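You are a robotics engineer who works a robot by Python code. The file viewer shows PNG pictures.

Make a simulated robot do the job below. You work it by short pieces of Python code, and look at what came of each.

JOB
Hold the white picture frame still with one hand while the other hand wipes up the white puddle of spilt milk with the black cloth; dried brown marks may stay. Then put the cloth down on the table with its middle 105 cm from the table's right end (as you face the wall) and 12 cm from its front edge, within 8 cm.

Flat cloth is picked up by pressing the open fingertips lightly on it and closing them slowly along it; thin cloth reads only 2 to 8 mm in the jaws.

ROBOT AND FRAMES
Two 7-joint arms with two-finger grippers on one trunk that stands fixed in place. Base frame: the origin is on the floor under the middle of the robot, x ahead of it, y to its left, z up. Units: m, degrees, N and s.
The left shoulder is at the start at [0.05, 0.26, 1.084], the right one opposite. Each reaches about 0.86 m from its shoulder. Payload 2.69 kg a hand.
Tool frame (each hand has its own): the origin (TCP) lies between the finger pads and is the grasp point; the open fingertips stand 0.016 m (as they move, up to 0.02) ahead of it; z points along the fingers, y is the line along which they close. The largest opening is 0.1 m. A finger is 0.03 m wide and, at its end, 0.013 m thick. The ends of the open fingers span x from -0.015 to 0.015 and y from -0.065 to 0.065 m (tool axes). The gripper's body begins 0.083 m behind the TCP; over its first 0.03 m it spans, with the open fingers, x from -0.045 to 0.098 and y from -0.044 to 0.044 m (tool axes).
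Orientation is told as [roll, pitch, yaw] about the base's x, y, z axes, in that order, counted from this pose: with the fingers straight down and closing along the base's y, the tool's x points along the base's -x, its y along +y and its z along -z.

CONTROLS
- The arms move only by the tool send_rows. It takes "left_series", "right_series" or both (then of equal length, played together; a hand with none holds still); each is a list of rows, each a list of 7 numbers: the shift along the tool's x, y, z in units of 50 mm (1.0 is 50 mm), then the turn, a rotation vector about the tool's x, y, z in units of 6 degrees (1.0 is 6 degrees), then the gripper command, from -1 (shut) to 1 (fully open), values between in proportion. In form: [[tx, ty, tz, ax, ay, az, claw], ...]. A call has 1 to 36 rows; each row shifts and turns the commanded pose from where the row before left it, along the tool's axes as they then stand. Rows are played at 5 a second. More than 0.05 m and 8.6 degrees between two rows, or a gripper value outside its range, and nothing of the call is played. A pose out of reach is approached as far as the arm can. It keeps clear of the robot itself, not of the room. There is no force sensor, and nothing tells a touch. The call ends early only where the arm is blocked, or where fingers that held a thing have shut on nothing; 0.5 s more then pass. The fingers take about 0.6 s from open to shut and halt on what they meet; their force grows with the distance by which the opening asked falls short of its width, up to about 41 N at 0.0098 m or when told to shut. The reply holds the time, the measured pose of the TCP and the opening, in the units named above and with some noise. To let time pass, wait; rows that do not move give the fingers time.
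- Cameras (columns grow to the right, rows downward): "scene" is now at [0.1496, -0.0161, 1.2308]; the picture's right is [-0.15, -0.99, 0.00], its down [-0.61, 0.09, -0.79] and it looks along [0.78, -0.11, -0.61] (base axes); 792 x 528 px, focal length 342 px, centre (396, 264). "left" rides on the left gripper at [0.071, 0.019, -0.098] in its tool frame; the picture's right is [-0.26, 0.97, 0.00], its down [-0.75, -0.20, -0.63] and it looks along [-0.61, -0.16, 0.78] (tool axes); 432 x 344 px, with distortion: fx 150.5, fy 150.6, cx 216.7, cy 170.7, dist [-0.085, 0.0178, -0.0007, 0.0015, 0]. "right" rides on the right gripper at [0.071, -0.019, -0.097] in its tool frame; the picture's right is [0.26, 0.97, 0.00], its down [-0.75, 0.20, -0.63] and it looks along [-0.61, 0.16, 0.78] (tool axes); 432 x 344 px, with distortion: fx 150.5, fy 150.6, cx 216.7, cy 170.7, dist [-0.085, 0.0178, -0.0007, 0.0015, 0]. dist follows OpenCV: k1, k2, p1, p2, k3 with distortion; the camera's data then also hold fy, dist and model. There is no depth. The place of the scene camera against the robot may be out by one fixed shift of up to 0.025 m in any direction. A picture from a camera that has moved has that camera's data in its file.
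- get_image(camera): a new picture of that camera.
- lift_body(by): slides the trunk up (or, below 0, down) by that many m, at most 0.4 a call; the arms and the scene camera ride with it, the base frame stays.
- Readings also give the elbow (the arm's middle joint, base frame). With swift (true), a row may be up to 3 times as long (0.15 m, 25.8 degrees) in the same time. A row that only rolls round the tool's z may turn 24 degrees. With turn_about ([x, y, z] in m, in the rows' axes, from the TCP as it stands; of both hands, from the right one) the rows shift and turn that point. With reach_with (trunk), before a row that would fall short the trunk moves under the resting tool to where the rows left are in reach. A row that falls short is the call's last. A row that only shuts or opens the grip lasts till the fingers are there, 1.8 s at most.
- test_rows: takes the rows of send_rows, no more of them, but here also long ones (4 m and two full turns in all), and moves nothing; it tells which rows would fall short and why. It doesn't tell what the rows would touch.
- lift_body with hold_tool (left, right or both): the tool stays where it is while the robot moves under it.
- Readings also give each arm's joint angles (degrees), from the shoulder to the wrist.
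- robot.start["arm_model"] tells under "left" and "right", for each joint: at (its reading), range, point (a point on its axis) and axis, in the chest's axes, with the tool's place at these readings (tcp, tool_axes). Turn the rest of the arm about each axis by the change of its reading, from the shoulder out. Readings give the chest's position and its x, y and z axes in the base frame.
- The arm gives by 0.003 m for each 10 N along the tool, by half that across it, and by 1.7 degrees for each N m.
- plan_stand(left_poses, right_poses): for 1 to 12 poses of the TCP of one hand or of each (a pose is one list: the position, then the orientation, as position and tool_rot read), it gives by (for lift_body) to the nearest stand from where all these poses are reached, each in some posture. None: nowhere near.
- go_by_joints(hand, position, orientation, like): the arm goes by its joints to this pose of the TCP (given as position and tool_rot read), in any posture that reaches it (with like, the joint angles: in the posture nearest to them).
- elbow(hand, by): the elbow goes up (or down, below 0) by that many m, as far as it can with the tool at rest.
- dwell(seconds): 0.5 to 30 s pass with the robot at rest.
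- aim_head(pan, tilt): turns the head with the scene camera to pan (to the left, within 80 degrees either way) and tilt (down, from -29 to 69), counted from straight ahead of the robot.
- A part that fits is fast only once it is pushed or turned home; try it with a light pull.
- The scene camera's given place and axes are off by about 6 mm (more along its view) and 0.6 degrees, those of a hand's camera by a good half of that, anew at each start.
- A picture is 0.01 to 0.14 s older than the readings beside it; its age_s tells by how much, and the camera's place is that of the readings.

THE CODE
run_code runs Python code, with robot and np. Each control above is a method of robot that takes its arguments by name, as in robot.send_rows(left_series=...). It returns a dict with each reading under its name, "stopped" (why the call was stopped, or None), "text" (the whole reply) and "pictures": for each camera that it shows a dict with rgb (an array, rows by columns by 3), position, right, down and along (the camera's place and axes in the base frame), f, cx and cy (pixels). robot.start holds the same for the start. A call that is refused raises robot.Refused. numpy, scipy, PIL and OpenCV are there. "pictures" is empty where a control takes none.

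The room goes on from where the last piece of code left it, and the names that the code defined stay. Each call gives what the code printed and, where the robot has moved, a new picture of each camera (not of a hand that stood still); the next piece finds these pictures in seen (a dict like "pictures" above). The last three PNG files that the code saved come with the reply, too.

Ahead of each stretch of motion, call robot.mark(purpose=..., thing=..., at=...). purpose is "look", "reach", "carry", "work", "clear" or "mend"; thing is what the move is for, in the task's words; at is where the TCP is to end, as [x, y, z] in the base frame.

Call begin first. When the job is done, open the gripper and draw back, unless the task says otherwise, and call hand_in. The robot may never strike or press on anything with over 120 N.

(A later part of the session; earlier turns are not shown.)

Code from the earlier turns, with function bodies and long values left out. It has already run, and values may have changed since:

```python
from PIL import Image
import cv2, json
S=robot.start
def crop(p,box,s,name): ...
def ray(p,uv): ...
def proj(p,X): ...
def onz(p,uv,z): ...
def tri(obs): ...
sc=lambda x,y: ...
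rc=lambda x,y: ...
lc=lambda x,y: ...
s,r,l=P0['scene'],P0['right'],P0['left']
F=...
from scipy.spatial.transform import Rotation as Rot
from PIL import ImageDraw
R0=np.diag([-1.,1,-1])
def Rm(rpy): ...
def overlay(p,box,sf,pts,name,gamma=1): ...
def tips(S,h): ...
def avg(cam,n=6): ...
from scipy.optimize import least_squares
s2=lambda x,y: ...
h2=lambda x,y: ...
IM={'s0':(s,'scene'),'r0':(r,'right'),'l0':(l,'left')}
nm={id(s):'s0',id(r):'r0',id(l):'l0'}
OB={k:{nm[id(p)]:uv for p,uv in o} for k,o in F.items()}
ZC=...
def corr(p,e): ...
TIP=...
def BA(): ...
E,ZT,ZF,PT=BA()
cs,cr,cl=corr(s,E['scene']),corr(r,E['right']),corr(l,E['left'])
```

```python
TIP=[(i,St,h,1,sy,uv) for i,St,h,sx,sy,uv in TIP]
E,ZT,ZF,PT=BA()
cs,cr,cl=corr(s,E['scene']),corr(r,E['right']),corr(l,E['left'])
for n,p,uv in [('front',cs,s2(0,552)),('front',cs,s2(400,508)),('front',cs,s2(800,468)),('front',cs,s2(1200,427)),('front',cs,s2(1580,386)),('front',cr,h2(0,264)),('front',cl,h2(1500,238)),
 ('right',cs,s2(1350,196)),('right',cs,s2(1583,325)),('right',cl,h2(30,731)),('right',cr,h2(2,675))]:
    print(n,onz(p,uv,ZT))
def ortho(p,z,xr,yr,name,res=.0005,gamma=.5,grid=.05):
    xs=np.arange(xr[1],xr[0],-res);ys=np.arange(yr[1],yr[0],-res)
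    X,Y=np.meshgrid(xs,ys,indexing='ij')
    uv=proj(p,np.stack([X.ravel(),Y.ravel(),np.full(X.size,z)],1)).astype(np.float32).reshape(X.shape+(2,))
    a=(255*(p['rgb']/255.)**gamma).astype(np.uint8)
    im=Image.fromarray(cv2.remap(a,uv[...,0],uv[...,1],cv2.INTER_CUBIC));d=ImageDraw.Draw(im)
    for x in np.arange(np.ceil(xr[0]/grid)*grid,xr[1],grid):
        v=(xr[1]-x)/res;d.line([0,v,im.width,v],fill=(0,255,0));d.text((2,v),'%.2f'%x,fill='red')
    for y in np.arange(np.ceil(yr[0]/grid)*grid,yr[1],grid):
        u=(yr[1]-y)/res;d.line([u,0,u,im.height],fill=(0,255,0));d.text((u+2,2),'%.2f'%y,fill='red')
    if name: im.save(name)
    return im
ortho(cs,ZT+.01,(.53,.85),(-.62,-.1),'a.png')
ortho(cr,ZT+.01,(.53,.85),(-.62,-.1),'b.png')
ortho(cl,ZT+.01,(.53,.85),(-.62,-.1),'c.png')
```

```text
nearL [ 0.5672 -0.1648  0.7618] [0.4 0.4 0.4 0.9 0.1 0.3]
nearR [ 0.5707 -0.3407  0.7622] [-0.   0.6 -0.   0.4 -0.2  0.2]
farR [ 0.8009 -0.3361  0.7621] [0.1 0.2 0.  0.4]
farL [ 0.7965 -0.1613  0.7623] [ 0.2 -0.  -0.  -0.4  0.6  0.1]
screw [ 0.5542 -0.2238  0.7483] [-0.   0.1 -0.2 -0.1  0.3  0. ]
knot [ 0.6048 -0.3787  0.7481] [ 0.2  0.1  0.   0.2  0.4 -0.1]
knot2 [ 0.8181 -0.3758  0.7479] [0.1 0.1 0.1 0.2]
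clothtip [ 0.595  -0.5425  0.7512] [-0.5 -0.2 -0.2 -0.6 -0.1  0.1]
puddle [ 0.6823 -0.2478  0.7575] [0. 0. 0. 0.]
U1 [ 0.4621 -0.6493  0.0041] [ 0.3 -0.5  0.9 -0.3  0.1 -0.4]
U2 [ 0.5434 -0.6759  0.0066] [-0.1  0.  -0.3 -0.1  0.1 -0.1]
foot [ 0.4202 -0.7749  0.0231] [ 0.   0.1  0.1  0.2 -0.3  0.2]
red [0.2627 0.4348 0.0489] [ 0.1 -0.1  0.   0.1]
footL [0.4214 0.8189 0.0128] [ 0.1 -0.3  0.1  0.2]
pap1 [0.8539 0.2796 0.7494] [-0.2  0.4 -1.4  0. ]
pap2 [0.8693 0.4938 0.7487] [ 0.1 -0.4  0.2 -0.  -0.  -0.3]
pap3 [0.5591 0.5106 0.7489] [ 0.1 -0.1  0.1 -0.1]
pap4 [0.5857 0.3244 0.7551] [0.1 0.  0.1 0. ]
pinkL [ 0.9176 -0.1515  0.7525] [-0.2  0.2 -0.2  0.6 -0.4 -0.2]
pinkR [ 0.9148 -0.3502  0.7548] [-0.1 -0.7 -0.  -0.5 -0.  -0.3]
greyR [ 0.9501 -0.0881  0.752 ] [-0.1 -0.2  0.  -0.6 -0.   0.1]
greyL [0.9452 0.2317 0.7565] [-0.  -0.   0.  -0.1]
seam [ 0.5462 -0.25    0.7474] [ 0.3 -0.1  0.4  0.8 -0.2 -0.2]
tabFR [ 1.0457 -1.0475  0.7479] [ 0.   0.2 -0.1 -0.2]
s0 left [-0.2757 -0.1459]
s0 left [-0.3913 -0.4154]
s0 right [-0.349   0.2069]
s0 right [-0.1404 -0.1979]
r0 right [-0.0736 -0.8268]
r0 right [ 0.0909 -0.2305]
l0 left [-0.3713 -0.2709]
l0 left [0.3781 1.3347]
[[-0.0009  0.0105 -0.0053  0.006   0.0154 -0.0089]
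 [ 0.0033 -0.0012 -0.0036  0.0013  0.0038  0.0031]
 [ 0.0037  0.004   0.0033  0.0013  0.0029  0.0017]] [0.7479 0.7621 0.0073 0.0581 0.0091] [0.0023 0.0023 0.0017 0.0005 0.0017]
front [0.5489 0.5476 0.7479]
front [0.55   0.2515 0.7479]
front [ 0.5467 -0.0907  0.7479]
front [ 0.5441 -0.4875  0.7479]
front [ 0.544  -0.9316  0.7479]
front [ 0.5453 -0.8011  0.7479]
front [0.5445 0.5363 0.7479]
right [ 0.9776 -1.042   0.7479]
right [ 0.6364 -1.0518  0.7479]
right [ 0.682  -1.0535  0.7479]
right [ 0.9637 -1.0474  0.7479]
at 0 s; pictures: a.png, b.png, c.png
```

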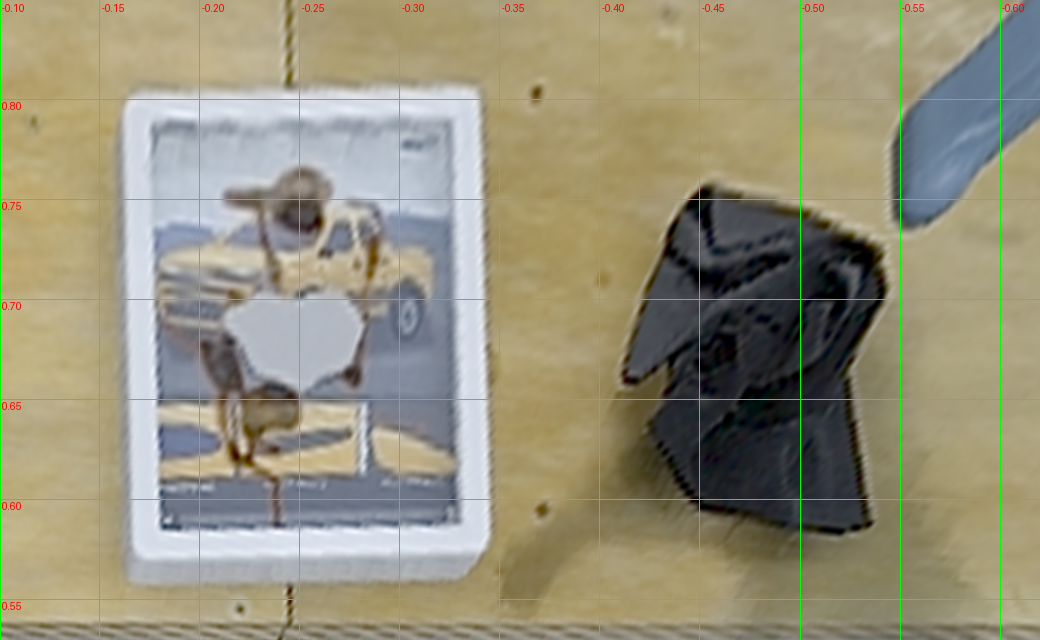

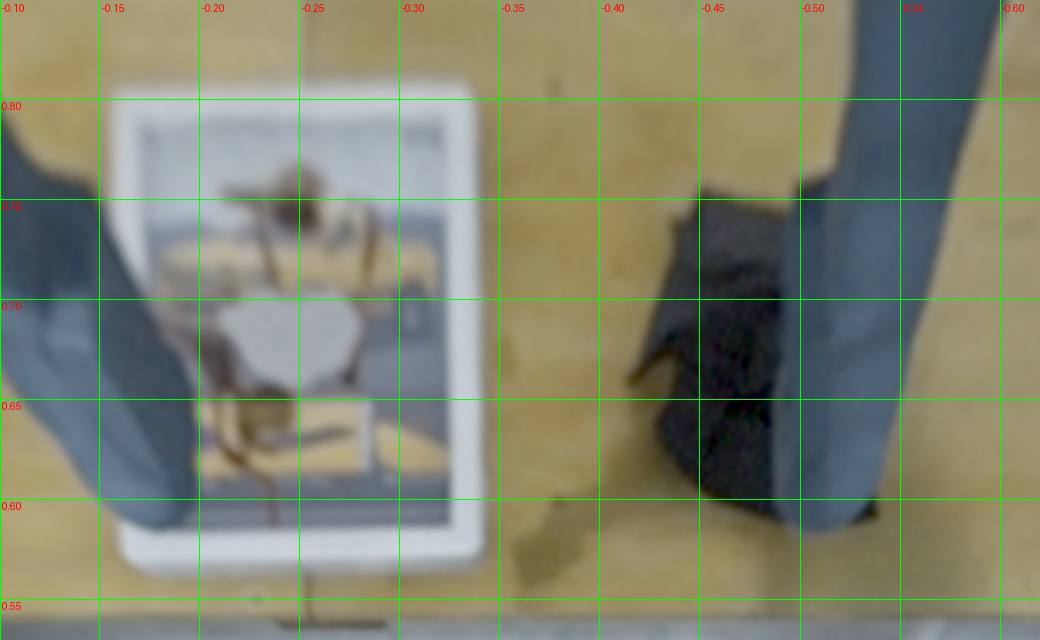

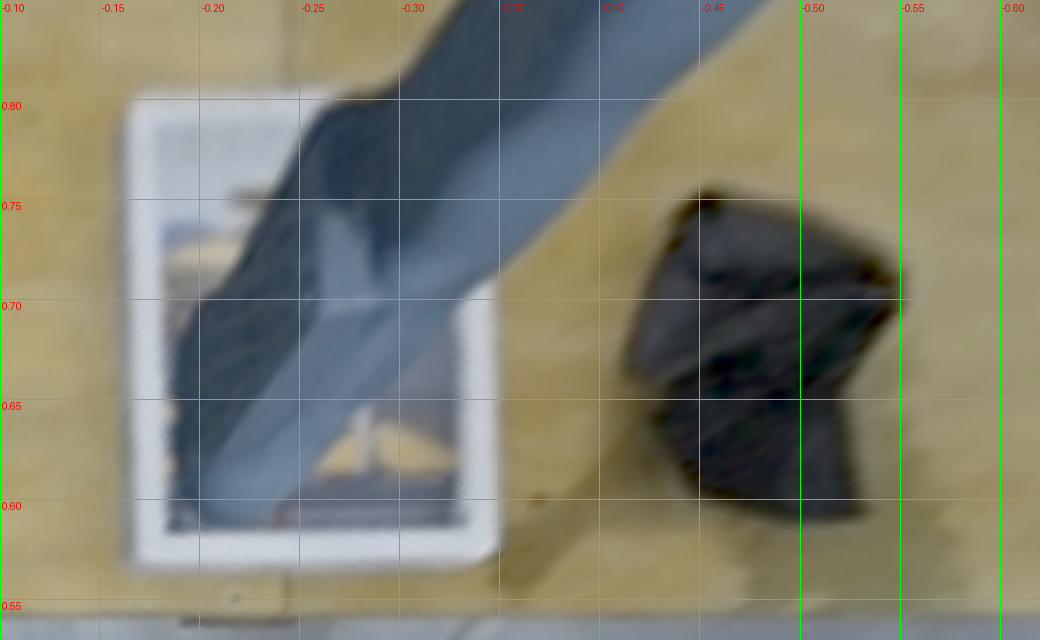

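```python
from scipy.spatial.transform import Slerp
from scipy.interpolate import PchipInterpolator
CMD={h:dict(p=np.array(S[h+'_position']),R=Rm([0,0,0]),g=1.0) for h in('left','right')}
def G(w): return w/0.05-1
def to_rows(c,poses):
    p,R=c['p'],c['R'];rows=[]
    for q,Q,g in poses:
        rows.append([*map(float,R.T@(q-p)/.05),*map(float,Rot.from_matrix(R.T@Q).as_rotvec(degrees=True)/6),float(np.clip(g,-1,1))]);p,R=q,Q
    return rows
def path(c,pts,n,R=None,g=None,ease=True,rot_end=1.0):
    P=np.array([c['p']]+[np.array(q,float) for q in pts]);d=np.r_[0,np.cumsum(np.linalg.norm(np.diff(P,axis=0),axis=1)+1e-9)];d/=d[-1]
    f=PchipInterpolator(d,P);R=c['R'] if R is None else R;g=c['g'] if g is None else g
    sl=Slerp([0,1],Rot.from_matrix([c['R'],R]));out=[]
    for i in range(1,n+1):
        t=i/n;u=(.7*(3*t*t-2*t**3)+.3*t) if ease else t
        v=min(1,u/rot_end)
        out.append((f(u),sl(v).as_matrix(),c['g']+(g-c['g'])*v))
    return out
def endof(ps): return dict(p=ps[-1][0],R=ps[-1][1],g=ps[-1][2])
def test(**kw):
    print(robot.test_rows(**{h+'_series':to_rows(CMD[h],ps) for h,ps in kw.items()})['text'])
def go(**kw):
    global LAST
    o=robot.send_rows(**{h+'_series':to_rows(CMD[h],ps) for h,ps in kw.items()});LAST=o
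    for h,ps in kw.items(): CMD[h]=endof(ps)
    print('t',o['time_s'],'stopped',o['stopped'])
    for h in CMD: print(h,o[h+'_position'],'err mm',(np.array(o[h+'_position'])-CMD[h]['p'])*1000,o[h+'_tool_rot'],o[h+'_grip_width'],o[h+'_joint angles'])
    return o
RL=Rm([0,-33,-45]);RR=Rm([0,-22,25]);print(RL[:,2],RR[:,2])
pl=path(CMD['left'],[[.585,-.18,.83]],12,RL,G(.045));pl2=path(endof(pl),[[.595,-.19,.77]],4)
pr=path(CMD['right'],[[.635,-.495,.85]],12,RR,G(.075));pr2=path(endof(pr),[[.667,-.48,.765]],4)
test(left=pl+pl2,right=pr+pr2)
pr3=path(endof(pr2),[[.66,-.45,.86],[.68,-.3,.86],[.73,-.28,.78]],10);pr4=path(endof(pr3),[[.73,-.21,.78]],2)
pr5=path(endof(pr4),[[.66,-.2,.9],[.66,0,.9],[.666,0,.775]],6,Rm([0,-25,25]))
test(right=pr+pr2+pr3+pr4+pr5)
```

```text
[ 0.3851 -0.3851 -0.8387] [ 0.3395  0.1583 -0.9272]
right hand would fall short: row 7, 8, 9, 10, 11, 12, 15 (row 7: joint 7 at its end (1 is at the shoulder); short by 0.021 m and 3.0 degrees; another posture of the arm reaches the last pose; with reach_with the robot looks for a place from which the rows are in reach)
right hand would fall short: row 7, 8, 9, 10, 11, 12, 13, 14, 15, 16, 17, 18, 19, 20, 21, 22, 23, 24, 25, 26, 27, 28, 29 (row 7: joint 7 at its end (1 is at the shoulder); short by 0.021 m and 3.0 degrees; another posture of the arm reaches the last pose; with reach_with the robot looks for a place from which the rows are in reach)
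at 0 s; pictures: scene
```

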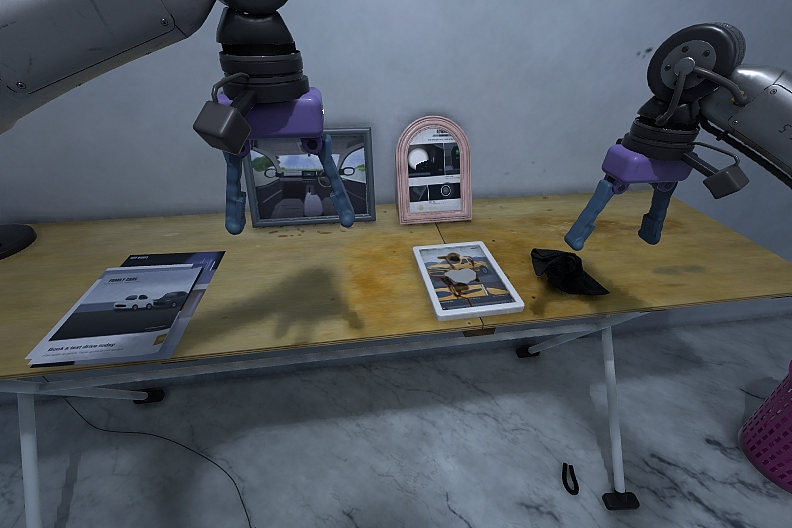

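```python
AM=S['arm_model']
def fk(h,q,chest=np.array([0.0006,0,1.0855])):
    m=AM[h];R=np.eye(3);t=np.zeros(3);pts=[]
    for i in range(7):
        p=np.array(m['point'][i]);a=np.array(m['axis'][i]);pts.append(R@p+t+chest)
        Q=Rot.from_rotvec(a*np.radians(q[i]-m['at'][i])).as_matrix()
        t=t+R@(p-Q@p);R=R@Q
    return R@np.array(m['tcp'])+t+chest,R@np.array(m['tool_axes']).T,pts
def ik(h,p,R,q0,dz=0):
    rg=np.array(AM[h]['range']);ch=np.array([0.0006,0,1.0855+dz])
    def f(q):
        a,B,_=fk(h,q,ch);return np.r_[(a-p)*1000,Rot.from_matrix(B.T@R).as_rotvec(degrees=True)*3,(q-q0)*.02]
    o=least_squares(f,np.clip(q0,rg[:,0]+1.1,rg[:,1]-1.1),bounds=(rg[:,0]+1,rg[:,1]-1));return o.x.round(0),np.linalg.norm(o.fun[:6]).round(1),fk(h,o.x,ch)[2][3]
q0=np.array(S['right_joint angles'])
for p in ([.667,-.48,.765],[.72,-.29,.78],[.64,-.21,.78],[.666,0,.78]):
  for rpy in ([0,-22,10],[0,-22,0],[0,-22,-15],[0,-22,-30],[0,-22,-45]):
    print(p,rpy,*ik('right',np.array(p),Rm(rpy),q0))
q0=np.array(S['left_joint angles'])
for p,rpy in (([.595,-.19,.77],[0,-33,-45]),([.61,-.165,.77],[0,-45,-90]),([.66,-.165,.77],[0,-45,-55]),([.62,-.165,.77],[0,-40,-60])):
    print(p,rpy,*ik('left',np.array(p),Rm(rpy),q0))
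```

```text
[0.667, -0.48, 0.765] [0, -22, 10] [  85.   50. -108.   61.  -90.   46. -171.] 22.8 [ 0.2757 -0.5008  1.061 ]
[0.667, -0.48, 0.765] [0, -22, 0] [  80.   48.  -97.   55.  -91.   52. -171.] 2.4 [ 0.2804 -0.4935  1.0416]
[0.667, -0.48, 0.765] [0, -22, -15] [  64.   45.  -64.   56. -118.   65. -155.] 0.0 [ 0.2745 -0.4818  0.9857]
[0.667, -0.48, 0.765] [0, -22, -30] [  65.   43.  -65.   56. -123.   69. -138.] 0.0 [ 0.283  -0.4731  0.9863]
[0.667, -0.48, 0.765] [0, -22, -45] [  67.   40.  -67.   53. -127.   73. -122.] 0.0 [ 0.2956 -0.4594  0.988 ]
[0.72, -0.29, 0.78] [0, -22, 10] [  70.   27.  -67.   50. -116.   67. -170.] 0.0 [ 0.3371 -0.3929  0.9879]
[0.72, -0.29, 0.78] [0, -22, 0] [  70.   26.  -68.   51. -120.   68. -157.] 0.0 [ 0.339  -0.3893  0.9886]
[0.72, -0.29, 0.78] [0, -22, -15] [  71.   24.  -70.   50. -125.   70. -139.] 0.0 [ 0.3446 -0.3778  0.9908]
[0.72, -0.29, 0.78] [0, -22, -30] [  72.   21.  -72.   46. -128.   74. -124.] 0.0 [ 0.3526 -0.3595  0.9952]
[0.72, -0.29, 0.78] [0, -22, -45] [  74.   16.  -74.   39. -129.   77. -111.] 0.0 [ 0.362  -0.3334  1.0025]
[0.64, -0.21, 0.78] [0, -22, 10] [  64.   32.  -68.   79. -125.   74. -147.] 0.0 [ 0.3126 -0.4216  0.965 ]
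[0.64, -0.21, 0.78] [0, -22, 0] [  64.   31.  -69.   79. -128.   76. -136.] 0.0 [ 0.3165 -0.4146  0.9643]
[0.64, -0.21, 0.78] [0, -22, -15] [  65.   28.  -69.   77. -132.   81. -120.] 0.0 [ 0.3241 -0.4006  0.9642]
[0.64, -0.21, 0.78] [0, -22, -30] [  66.   25.  -70.   74. -135.   86. -105.] 0.0 [ 0.3328 -0.3833  0.9654]
[0.64, -0.21, 0.78] [0, -22, -45] [  67.   22.  -71.   69. -136.   91.  -92.] 0.0 [ 0.3418 -0.3638  0.9683]
[0.666, 0, 0.78] [0, -22, 10] [  72.    0.  -76.   51. -127.   72. -139.] 0.0 [ 0.3651 -0.2409  0.9855]
[0.666, 0, 0.78] [0, -22, 0] [  72.   -2.  -77.   48. -129.   74. -128.] 0.0 [ 0.3651 -0.2285  0.9886]
[0.666, 0, 0.78] [0, -22, -15] [  73.   -6.  -78.   43. -131.   77. -114.] 0.0 [ 0.3637 -0.204   0.9956]
[0.666, 0, 0.78] [0, -22, -30] [  75.  -12.  -80.   32. -131.   79. -103.] 0.0 [ 0.3588 -0.1703  1.0065]
[0.666, 0, 0.78] [0, -22, -45] [  78.  -22.  -88.   14. -122.   78.  -95.] 2.2 [ 0.3427 -0.1179  1.0244]
[0.595, -0.19, 0.77] [0, -33, -45] [ 76. -14. -96.  47.  68. -48.  24.] 0.0 [0.3549 0.1588 1.0052]
[0.61, -0.165, 0.77] [0, -45, -90] [ 69. -17. -66.  18.  98. -59. -72.] 0.2 [0.3423 0.1436 0.9825]
[0.66, -0.165, 0.77] [0, -45, -55] [ 70. -12. -85.  35.  80. -35. -13.] 0.1 [0.3511 0.1722 0.9793]
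[0.62, -0.165, 0.77] [0, -40, -60] [ 71.  -8. -87.  47.  77. -41.  -7.] 0.0 [0.358  0.1969 0.9816]
at 0 s; pictures: none, as the robot has not moved
```

```python
RL=Rm([0,-42,-62])
pl=path(CMD['left'],[[.595,-.135,.885],[.624,-.168,.81]],15,RL,-1,rot_end=.97)
rows=np.array(to_rows(CMD['left'],pl));print(np.linalg.norm(rows[:,:3],axis=1).max(),np.linalg.norm(rows[:,3:6],axis=1).max()*6)
t=robot.test_rows(left_series=to_rows(CMD['left'],pl+path(endof(pl),[[.624,-.169,.775]],3)))['text'];print(t)
if 'short' not in t:
    robot.mark(purpose='reach',thing='white picture frame',at=[.624,-.169,.782])
    o=go(left=pl)
```

```text
0.6368607653882807 6.829799342184799
every row is in reach
t 3.5 stopped None
left [0.6235, -0.168, 0.8088] err mm [-0.5  0.  -1.2] [0.1, -42.0, -62.1] 0.0 [73.1, -6.0, -83.4, 49.7, 77.9, -43.7, -9.2]
right [0.4877, -0.3762, 0.9781] err mm [0.  0.1 0.1] [-0.1, 0.1, -0.1] 0.0999 [77.2, 57.8, -55.5, 96.3, -94.6, 114.1, -144.5]
at 4 s; pictures: scene, left
```

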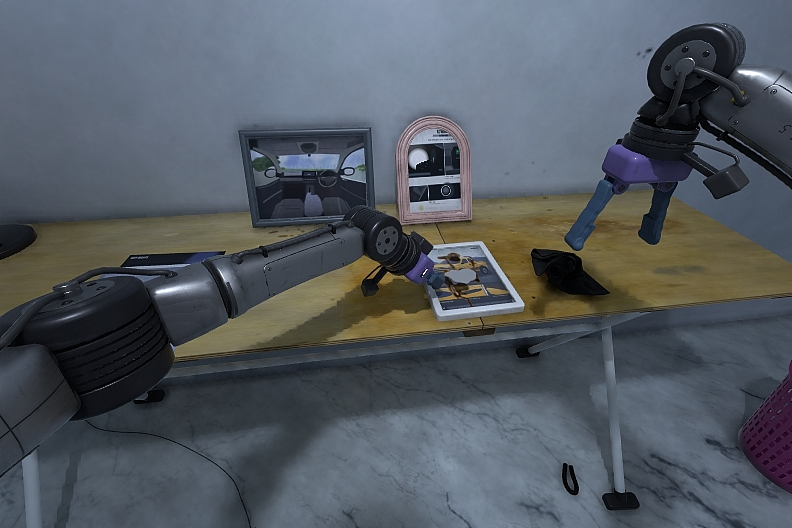

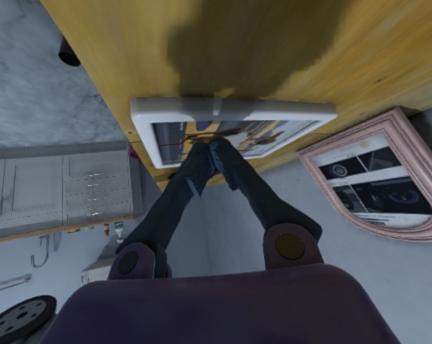

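```python
l1=avg('left');s1=avg('scene');r1=avg('right');S1=LAST
c1=corr(l1,E['left'])
pts=[PT[k] for k in('nearL','nearR','farL','farR','screw','seam','pinkL','pinkR','puddle')]
pts+=[np.r_[PT[k][:2],ZT] for k in('nearL','farL')]
tp=[np.array(S1['left_position'])+RL@np.array([.0075,y,.013]) for y in(-.007,.007)]
overlay(c1,(110,70,420,210),5,pts+tp,'a.png',.7)
overlay(corr(r1,E['right']),(190,120,370,240),7,pts+tp,'b.png',.7)
overlay(corr(s1,E['scene']),(350,215,540,345),7,pts+tp,'c.png',.7)
print(c1['position'],tp)
```

```text
[ 0.5892 -0.057   0.8367] [array([ 0.6188, -0.174 ,  0.7941]), array([ 0.6311, -0.1675,  0.7941])]
at 4 s; pictures: a.png, b.png, c.png
```

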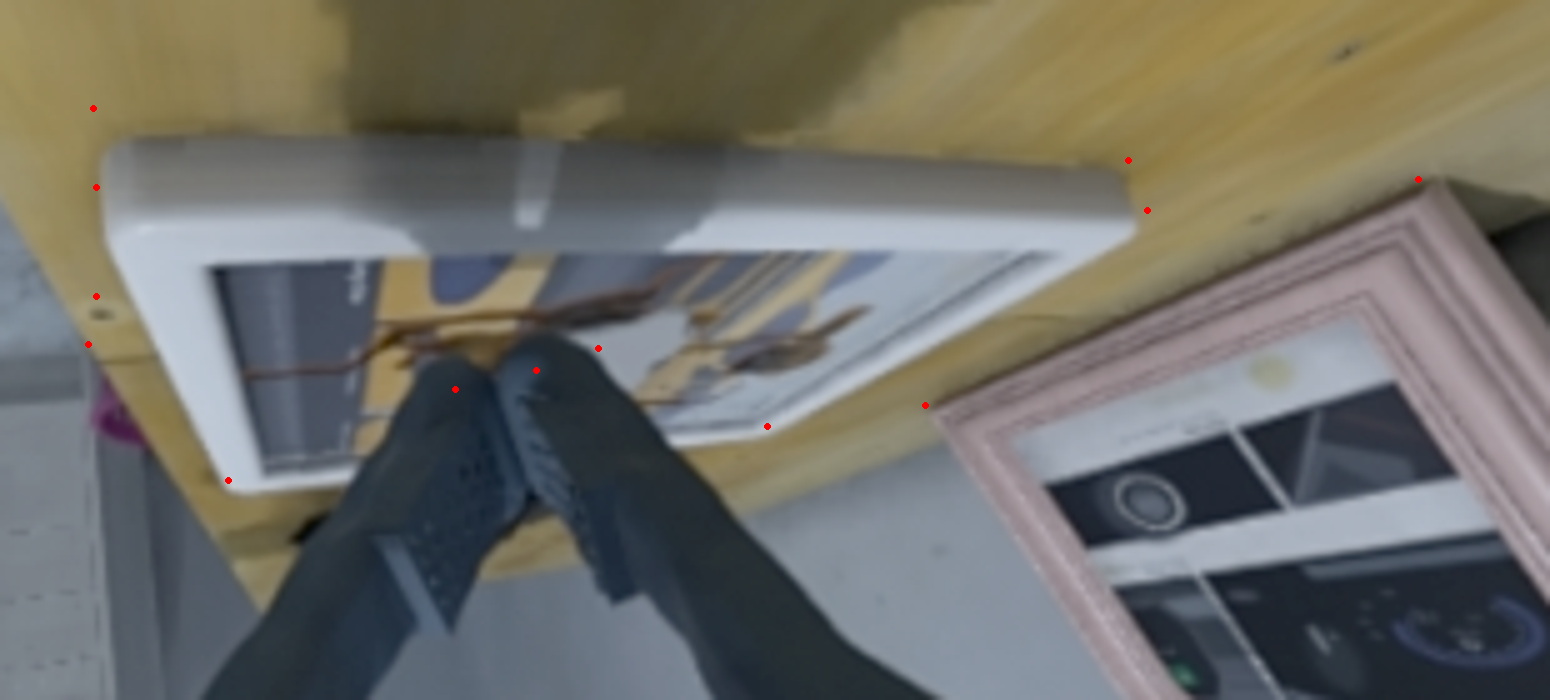

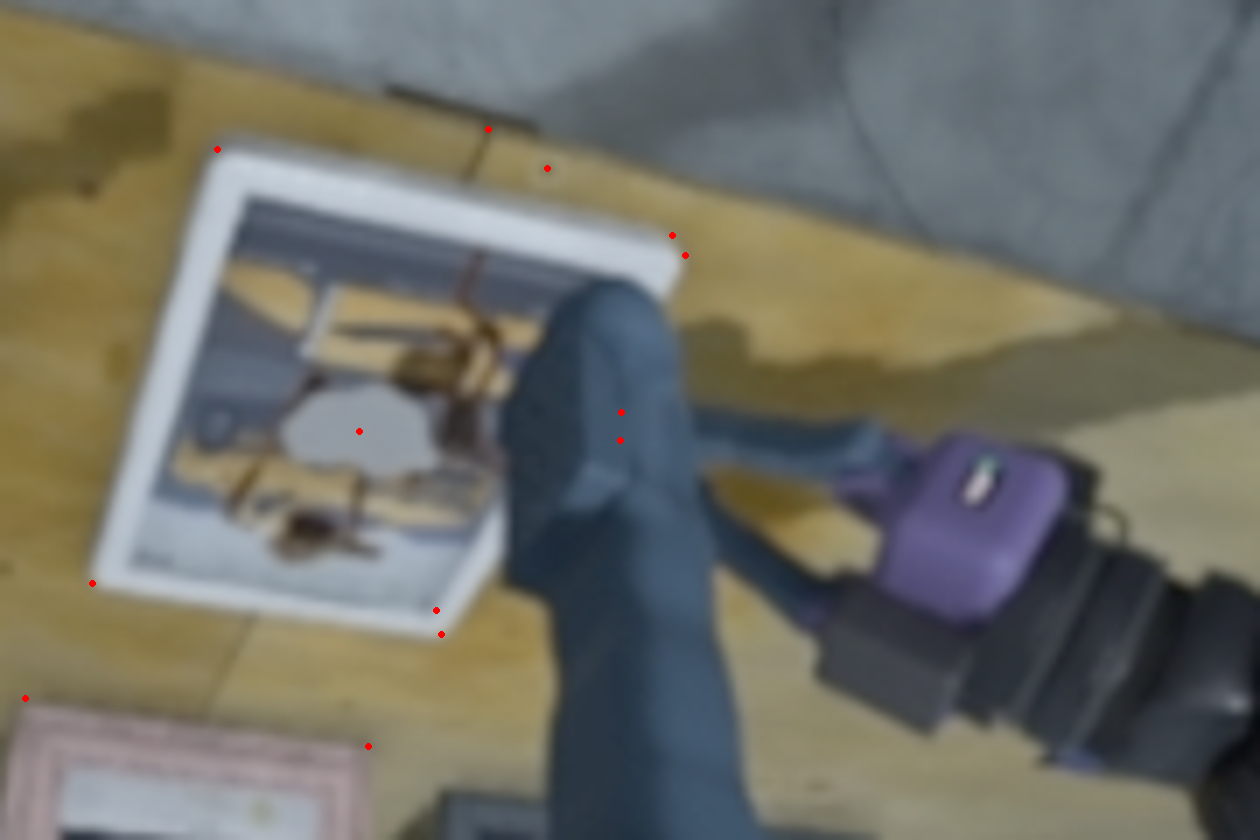

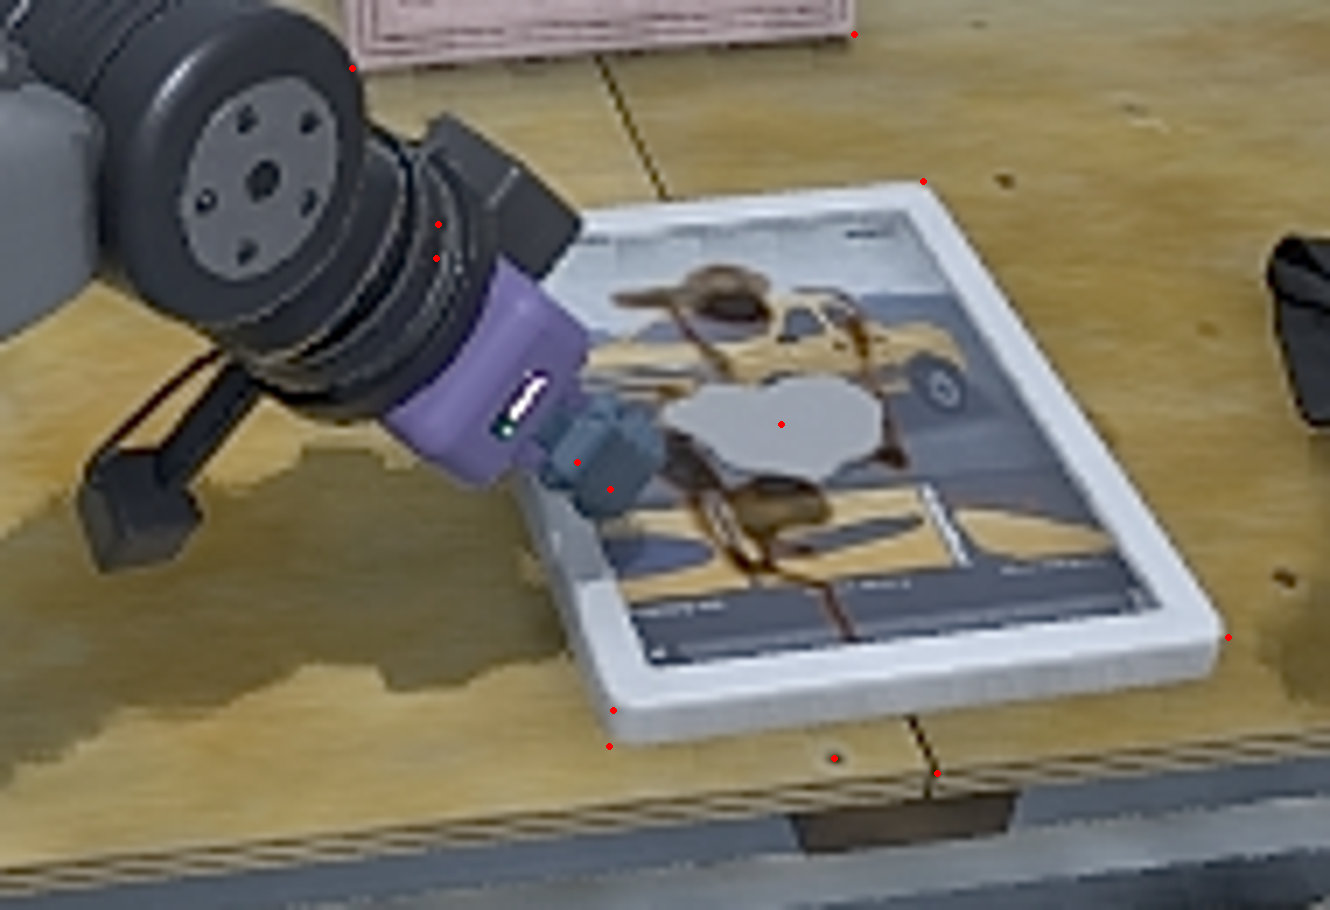

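```python
IM['l1']=(l1,'left')
u=lambda x,y:(110+x/5-.5,70+y/5-.5)
for k,xy in dict(nearL=(112,222),nearR=(230,492),farL=(1143,222),farR=(768,434),screw=(101,314),seam=(100,361),pinkL=(1432,182),pinkR=(932,412)).items(): OB[k]['l1']=u(*xy)
v=lambda x,y:(350+x/7-.5,215+y/7-.5); w=lambda x,y:(190+x/7-.5,120+y/7-.5)
IM['s1']=(s1,'scene');IM['r1']=(r1,'right')
OB['tail']=dict(s1=v(615,299),r1=w(381,553),l1=u(868,308))
OB['blob']=dict(s1=v(735,305),r1=w(310,526),l1=u(762,355))
OB['line']=dict(s1=v(828,588),r1=w(468,298),l1=u(352,364))
OB['inNL']=dict(s1=v(646,667),l1=u(207,266))
OB['inNR']=dict(s1=v(1162,606),r1=w(247,195),l1=u(262,475))
ZC['inNL']=ZC['inNR']=('f',0)
E,ZT,ZF,PT=BA()
c1=corr(l1,E['left'])
for xy in[(300,222),(520,222),(800,218),(300,260),(520,253),(800,251)]: print(onz(c1,u(*xy),ZF))
for xy in[(300,136),(520,138),(800,150)]: print(onz(c1,u(*xy),ZT))
```

```text
nearL [ 0.5672 -0.1658  0.7664] [ 0.8 -0.2  0.4  1.3 -0.2  0.7 -0.2 -0.2]
nearR [ 0.5695 -0.3403  0.7668] [ 0.2  0.5  0.3  0.5 -0.4  0.2  0.1 -0.3]
farR [ 0.8001 -0.336   0.7666] [ 0.1  0.1  0.1  0.5 -0.1 -0.1]
farL [ 0.7952 -0.1615  0.7661] [ 0.2  0.2  0.1 -0.5  0.6 -0.   0.2  0.6]
screw [ 0.5533 -0.2239  0.7524] [ 0.1  0.1  0.1 -0.2  0.1  0.   0.1 -0.1]
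knot [ 0.6042 -0.3785  0.752 ] [ 0.3  0.1  0.1  0.2  0.3 -0.1]
knot2 [ 0.8177 -0.3759  0.7519] [0.1 0.1 0.1 0.2]
clothtip [ 0.5945 -0.5421  0.755 ] [-0.4 -0.2 -0.2 -0.6 -0.1  0.1]
puddle [ 0.6819 -0.248   0.761 ] [0.  0.  0.  0.1]
U1 [ 0.4651 -0.6515  0.0045] [ 0.3 -0.4  0.7 -0.2  0.2 -0.3]
U2 [ 0.5466 -0.6781  0.0071] [-0.1  0.1 -0.5 -0.   0.2 -0.1]
foot [ 0.4223 -0.7747  0.0276] [-0.   0.1  0.1  0.2 -0.2  0.1]
red [0.2653 0.4327 0.0525] [ 0.1 -0.2  0.   0.1]
footL [0.4238 0.8157 0.017 ] [ 0.1 -0.3  0.1  0.2]
pap1 [0.8531 0.2785 0.7534] [-0.2  0.4 -1.4  0. ]
pap2 [0.8684 0.4922 0.7527] [ 0.  -0.3  0.3 -0.  -0.1 -0.3]
pap3 [0.5581 0.5079 0.7528] [ 0.1 -0.1  0.2 -0.1]
pap4 [0.5849 0.3228 0.7589] [0.1 0.  0.1 0. ]
pinkL [ 0.9213 -0.1494  0.7546] [-1.4  0.2 -0.1  0.7  0.6 -0.1 -0.3  0.1]
pinkR [ 0.9159 -0.3501  0.7594] [-0.3 -1.  -0.  -0.2  0.2 -0.1 -0.7 -0.1]
greyR [ 0.9494 -0.0886  0.7563] [-0.1 -0.2  0.  -0.6 -0.   0.1]
greyL [0.9444 0.2307 0.7607] [-0.  -0.   0.  -0.1]
seam [ 0.5465 -0.2505  0.7515] [ 0.6 -0.6  0.3  1.2 -0.3  0.1 -0.3 -0.3]
tabFR [ 1.0465 -1.0489  0.752 ] [-0.   0.1  0.  -0.3]
tail [ 0.75   -0.2118  0.7637] [-0.1 -0.2  0.   0.3 -0.2 -0.1]
blob [ 0.7405 -0.25    0.7623] [-0.1  0.6 -0.2 -0.1  0.2  0.3]
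line [ 0.6078 -0.2368  0.7629] [-0.6 -0.1 -1.3  0.2 -0.3  0. ]
inNL [ 0.5796 -0.1777  0.7675] [ 0.4 -0.2 -0.  -0.3]
inNR [ 0.5827 -0.3265  0.7666] [ 0.   0.4  0.2 -0.3  0.7  0.4]
s0 left [-0.5904 -0.0562]
s0 left [-0.5677 -0.2725]
s0 right [-0.2862  0.5831]
s0 right [-0.1011  0.2096]
r0 right [-0.0412 -1.0191]
r0 right [-0.1282 -0.4388]
l0 left [0.1033 0.1709]
l0 left [0.9325 1.6118]
[[-0.0008  0.0102 -0.0067  0.0091  0.0159 -0.009 ]
 [ 0.0038 -0.0006 -0.006  -0.0018  0.0026  0.0023]
 [ 0.003   0.0041  0.0009 -0.0023  0.0029  0.0018]] [0.752  0.7667 0.0081 0.058  0.0068] [0.0016 0.0015 0.0011 0.0006 0.0015]
[ 0.595  -0.1667  0.7667]
[ 0.6324 -0.167   0.7667]
[ 0.69   -0.164   0.7667]
[ 0.595  -0.1786  0.7667]
[ 0.6354 -0.1775  0.7667]
[ 0.6993 -0.1765  0.7667]
[ 0.5964 -0.1648  0.752 ]
[ 0.634  -0.1636  0.752 ]
[ 0.6934 -0.1625  0.752 ]
at 4 s; pictures: none, as the robot has not moved
```

```python
robot.mark(purpose='work',thing='white picture frame (hold it still)',at=[.625,-.170,.785])
o=go(left=path(CMD['left'],[[.625,-.170,.784]],5))
l2=avg('left',3)
overlay(l2,(110,50,420,210),5,[],'a.png',.7)
```

```text
t 4.8 stopped None
left [0.6244, -0.1708, 0.7851] err mm [-0.6 -0.8  1.1] [0.3, -42.2, -62.0] 0.0 [70.8, -7.9, -83.1, 45.7, 77.9, -41.8, -12.3]
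right [0.4872, -0.3762, 0.9785] err mm [-0.5  0.1  0.5] [-0.1, 0.1, -0.1] 0.0999 [77.2, 57.8, -55.5, 96.3, -94.6, 114.0, -144.5]
at 5 s; pictures: scene, left, a.png
```

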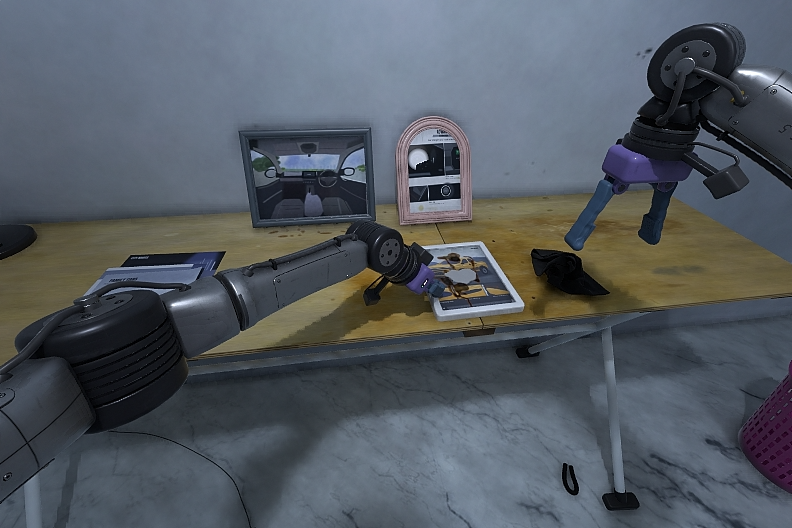

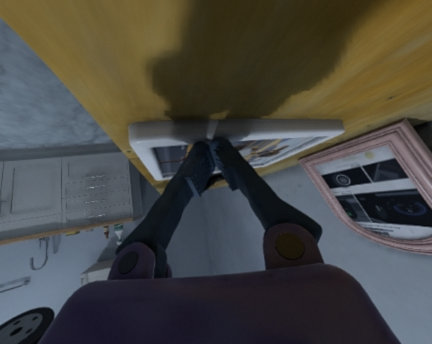

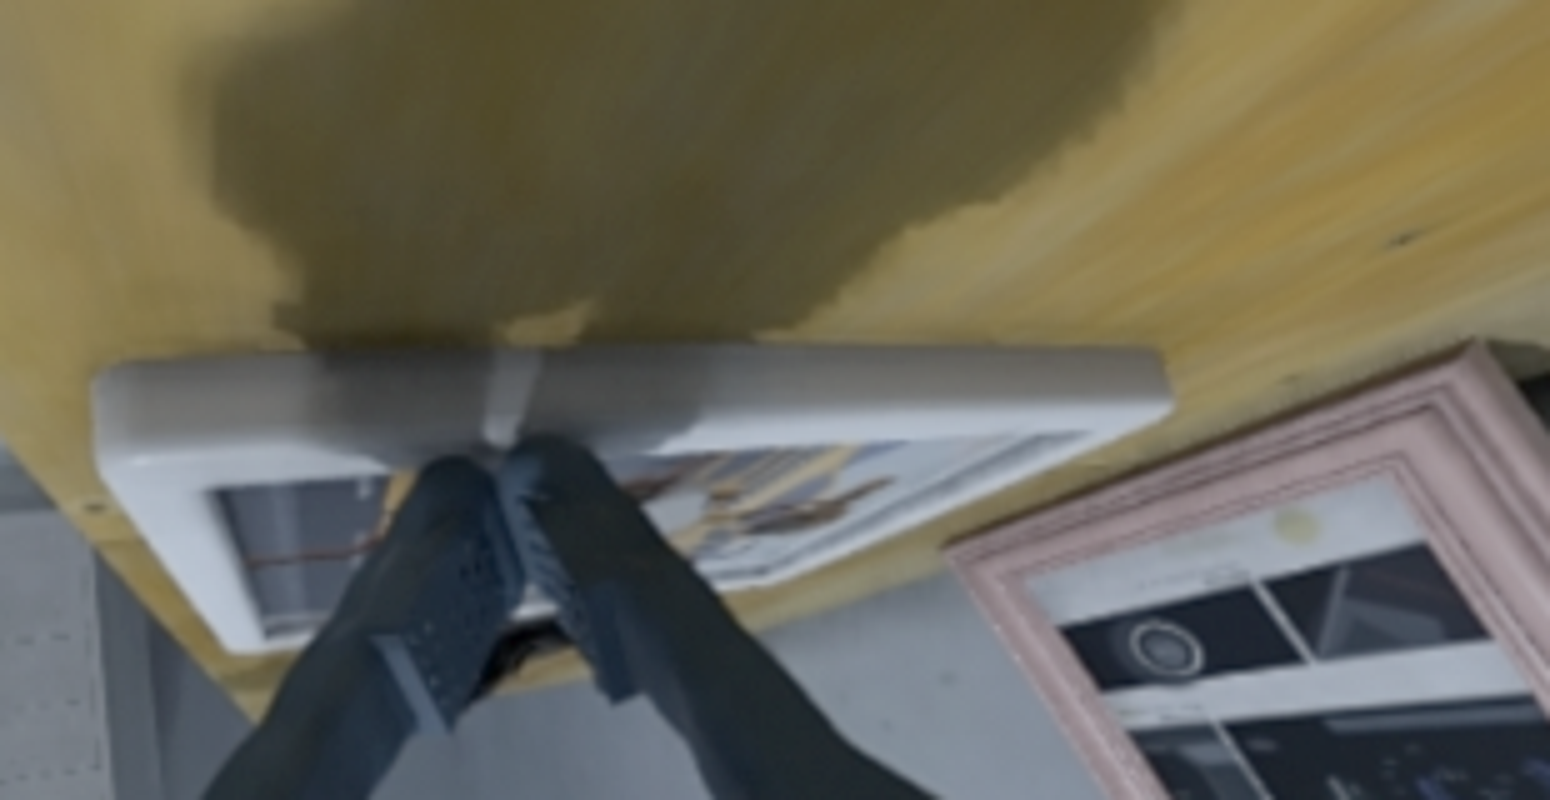

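```python
RR=Rm([0,-20,-15])
pr=path(CMD['right'],[[.615,-.455,.90],[.652,-.474,.835]],12,RR,G(.076))
t=robot.test_rows(right_series=to_rows(CMD['right'],pr+path(endof(pr),[[.668,-.48,.768]],4)))['text'];print(t)
if 'short' not in t:
    robot.mark(purpose='reach',thing='black cloth',at=[.666,-.478,.772])
    o=go(right=pr,left=path(CMD['left'],[[.625,-.170,.7825]],12))
    r2=avg('right');s2_=avg('scene')
    overlay(r2,(90,40,340,240),5,[],'a.png',.45)
    ortho(corr(r2,E['right']),ZT+.01,(.53,.85),(-.62,-.3),'b.png',res=.0004,gamma=.45)
```

```text
every row is in reach
t 7.5 stopped None
left [0.6244, -0.1707, 0.7849] err mm [-0.6 -0.7  2.4] [0.3, -42.3, -62.1] 0.0 [71.5, -7.7, -84.6, 46.0, 79.3, -41.1, -12.0]
right [0.6519, -0.4758, 0.8348] err mm [-0.1 -1.8 -0.2] [0.1, -19.8, -15.0] 0.0766 [73.2, 50.3, -70.3, 63.7, -111.3, 73.5, -152.4]
at 8 s; pictures: scene, right, a.png, b.png
```

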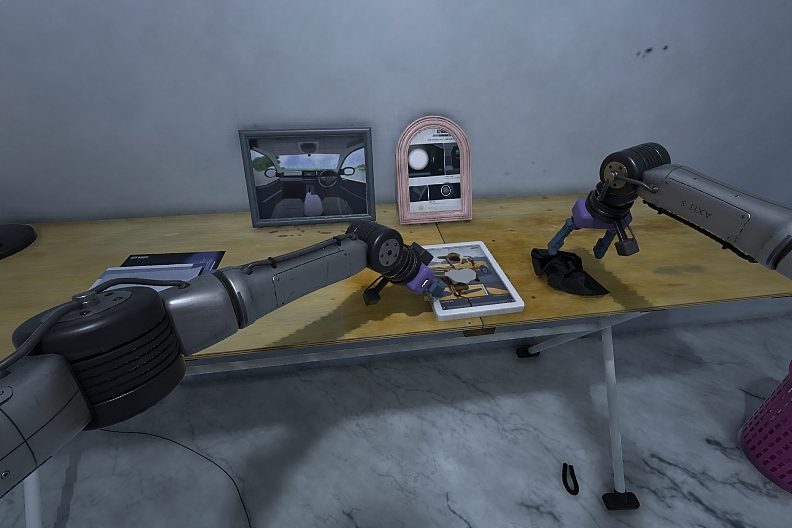

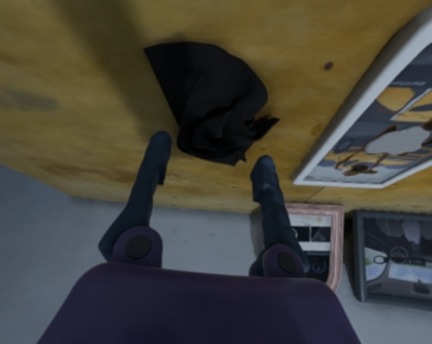

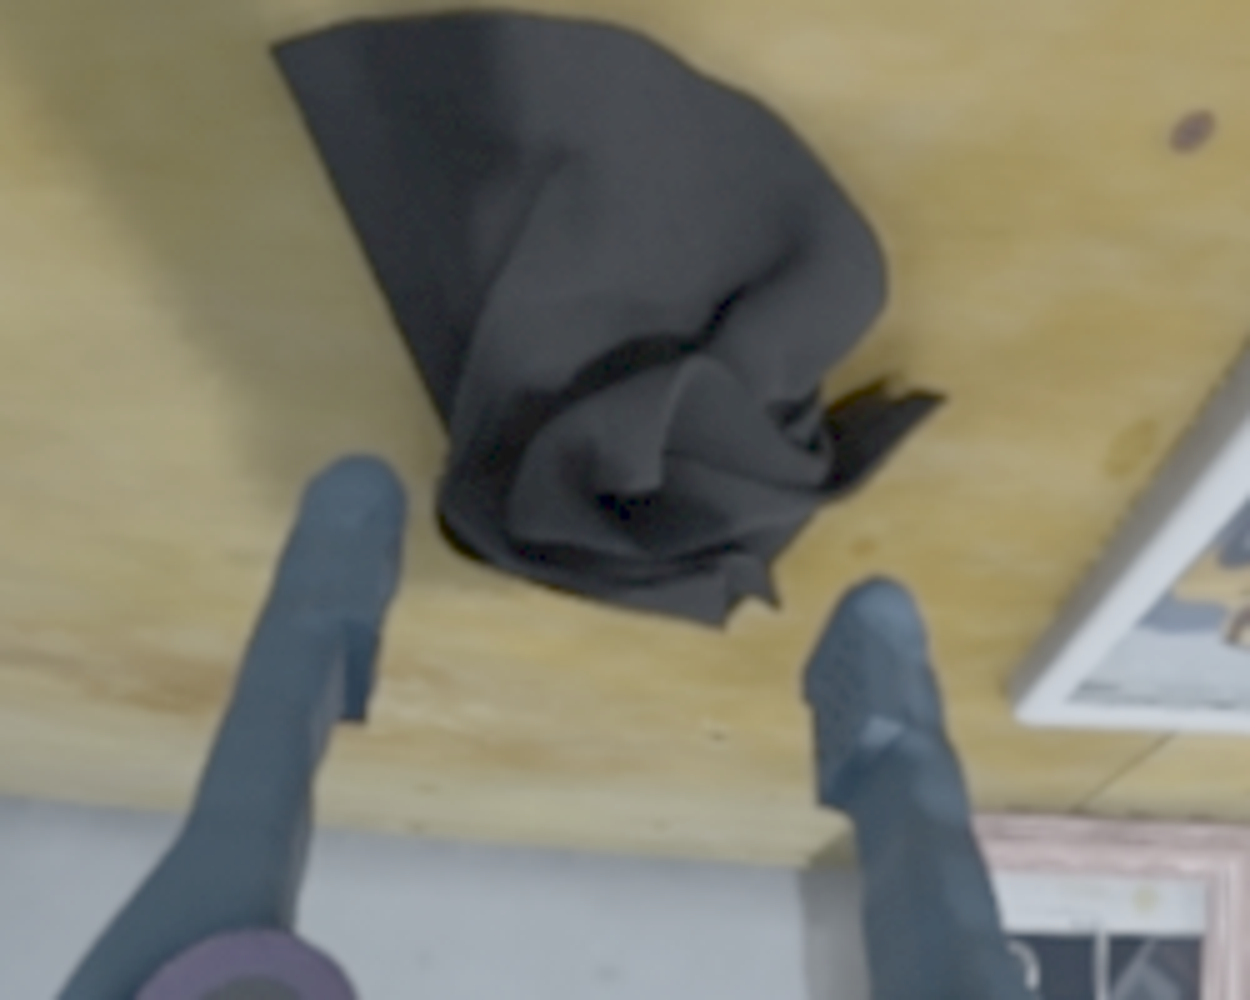

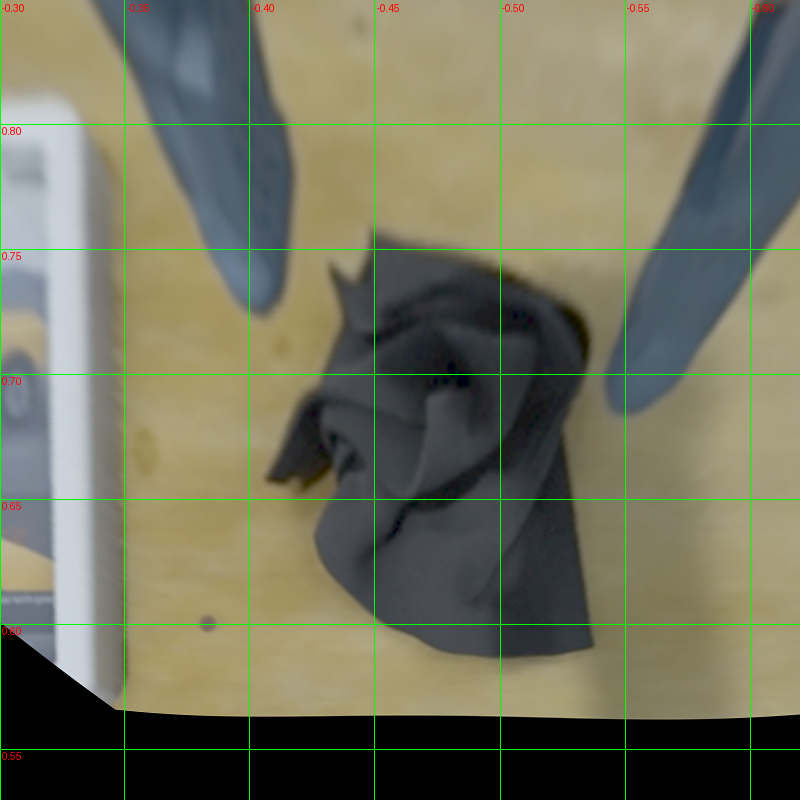

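```python
robot.mark(purpose='reach',thing='black cloth',at=[.667,-.477,.773])
pr=path(CMD['right'],[[.667,-.477,.773]],6)
e=endof(pr)
pr+=[(e['p'],e['R'],g) for g in np.linspace(e['g'],-1,9)[1:]]
o=go(right=pr)
r3=avg('right',3);s3=avg('scene',3)
overlay(r3,(90,60,340,260),4,[],'a.png',.45)
overlay(s3,(500,200,680,320),6,[],'b.png',.5)
```

```text
t 12.4 stopped None
left [0.6244, -0.1707, 0.7849] err mm [-0.6 -0.7  2.4] [0.3, -42.4, -62.1] 0.0 [71.4, -7.7, -84.6, 45.9, 79.3, -41.1, -12.1]
right [0.6674, -0.4772, 0.7735] err mm [ 0.4 -0.2  0.5] [0.0, -20.2, -14.8] 0.008 [69.1, 45.3, -71.5, 54.6, -112.2, 65.8, -155.3]
at 13 s; pictures: scene, right, a.png, b.png
```

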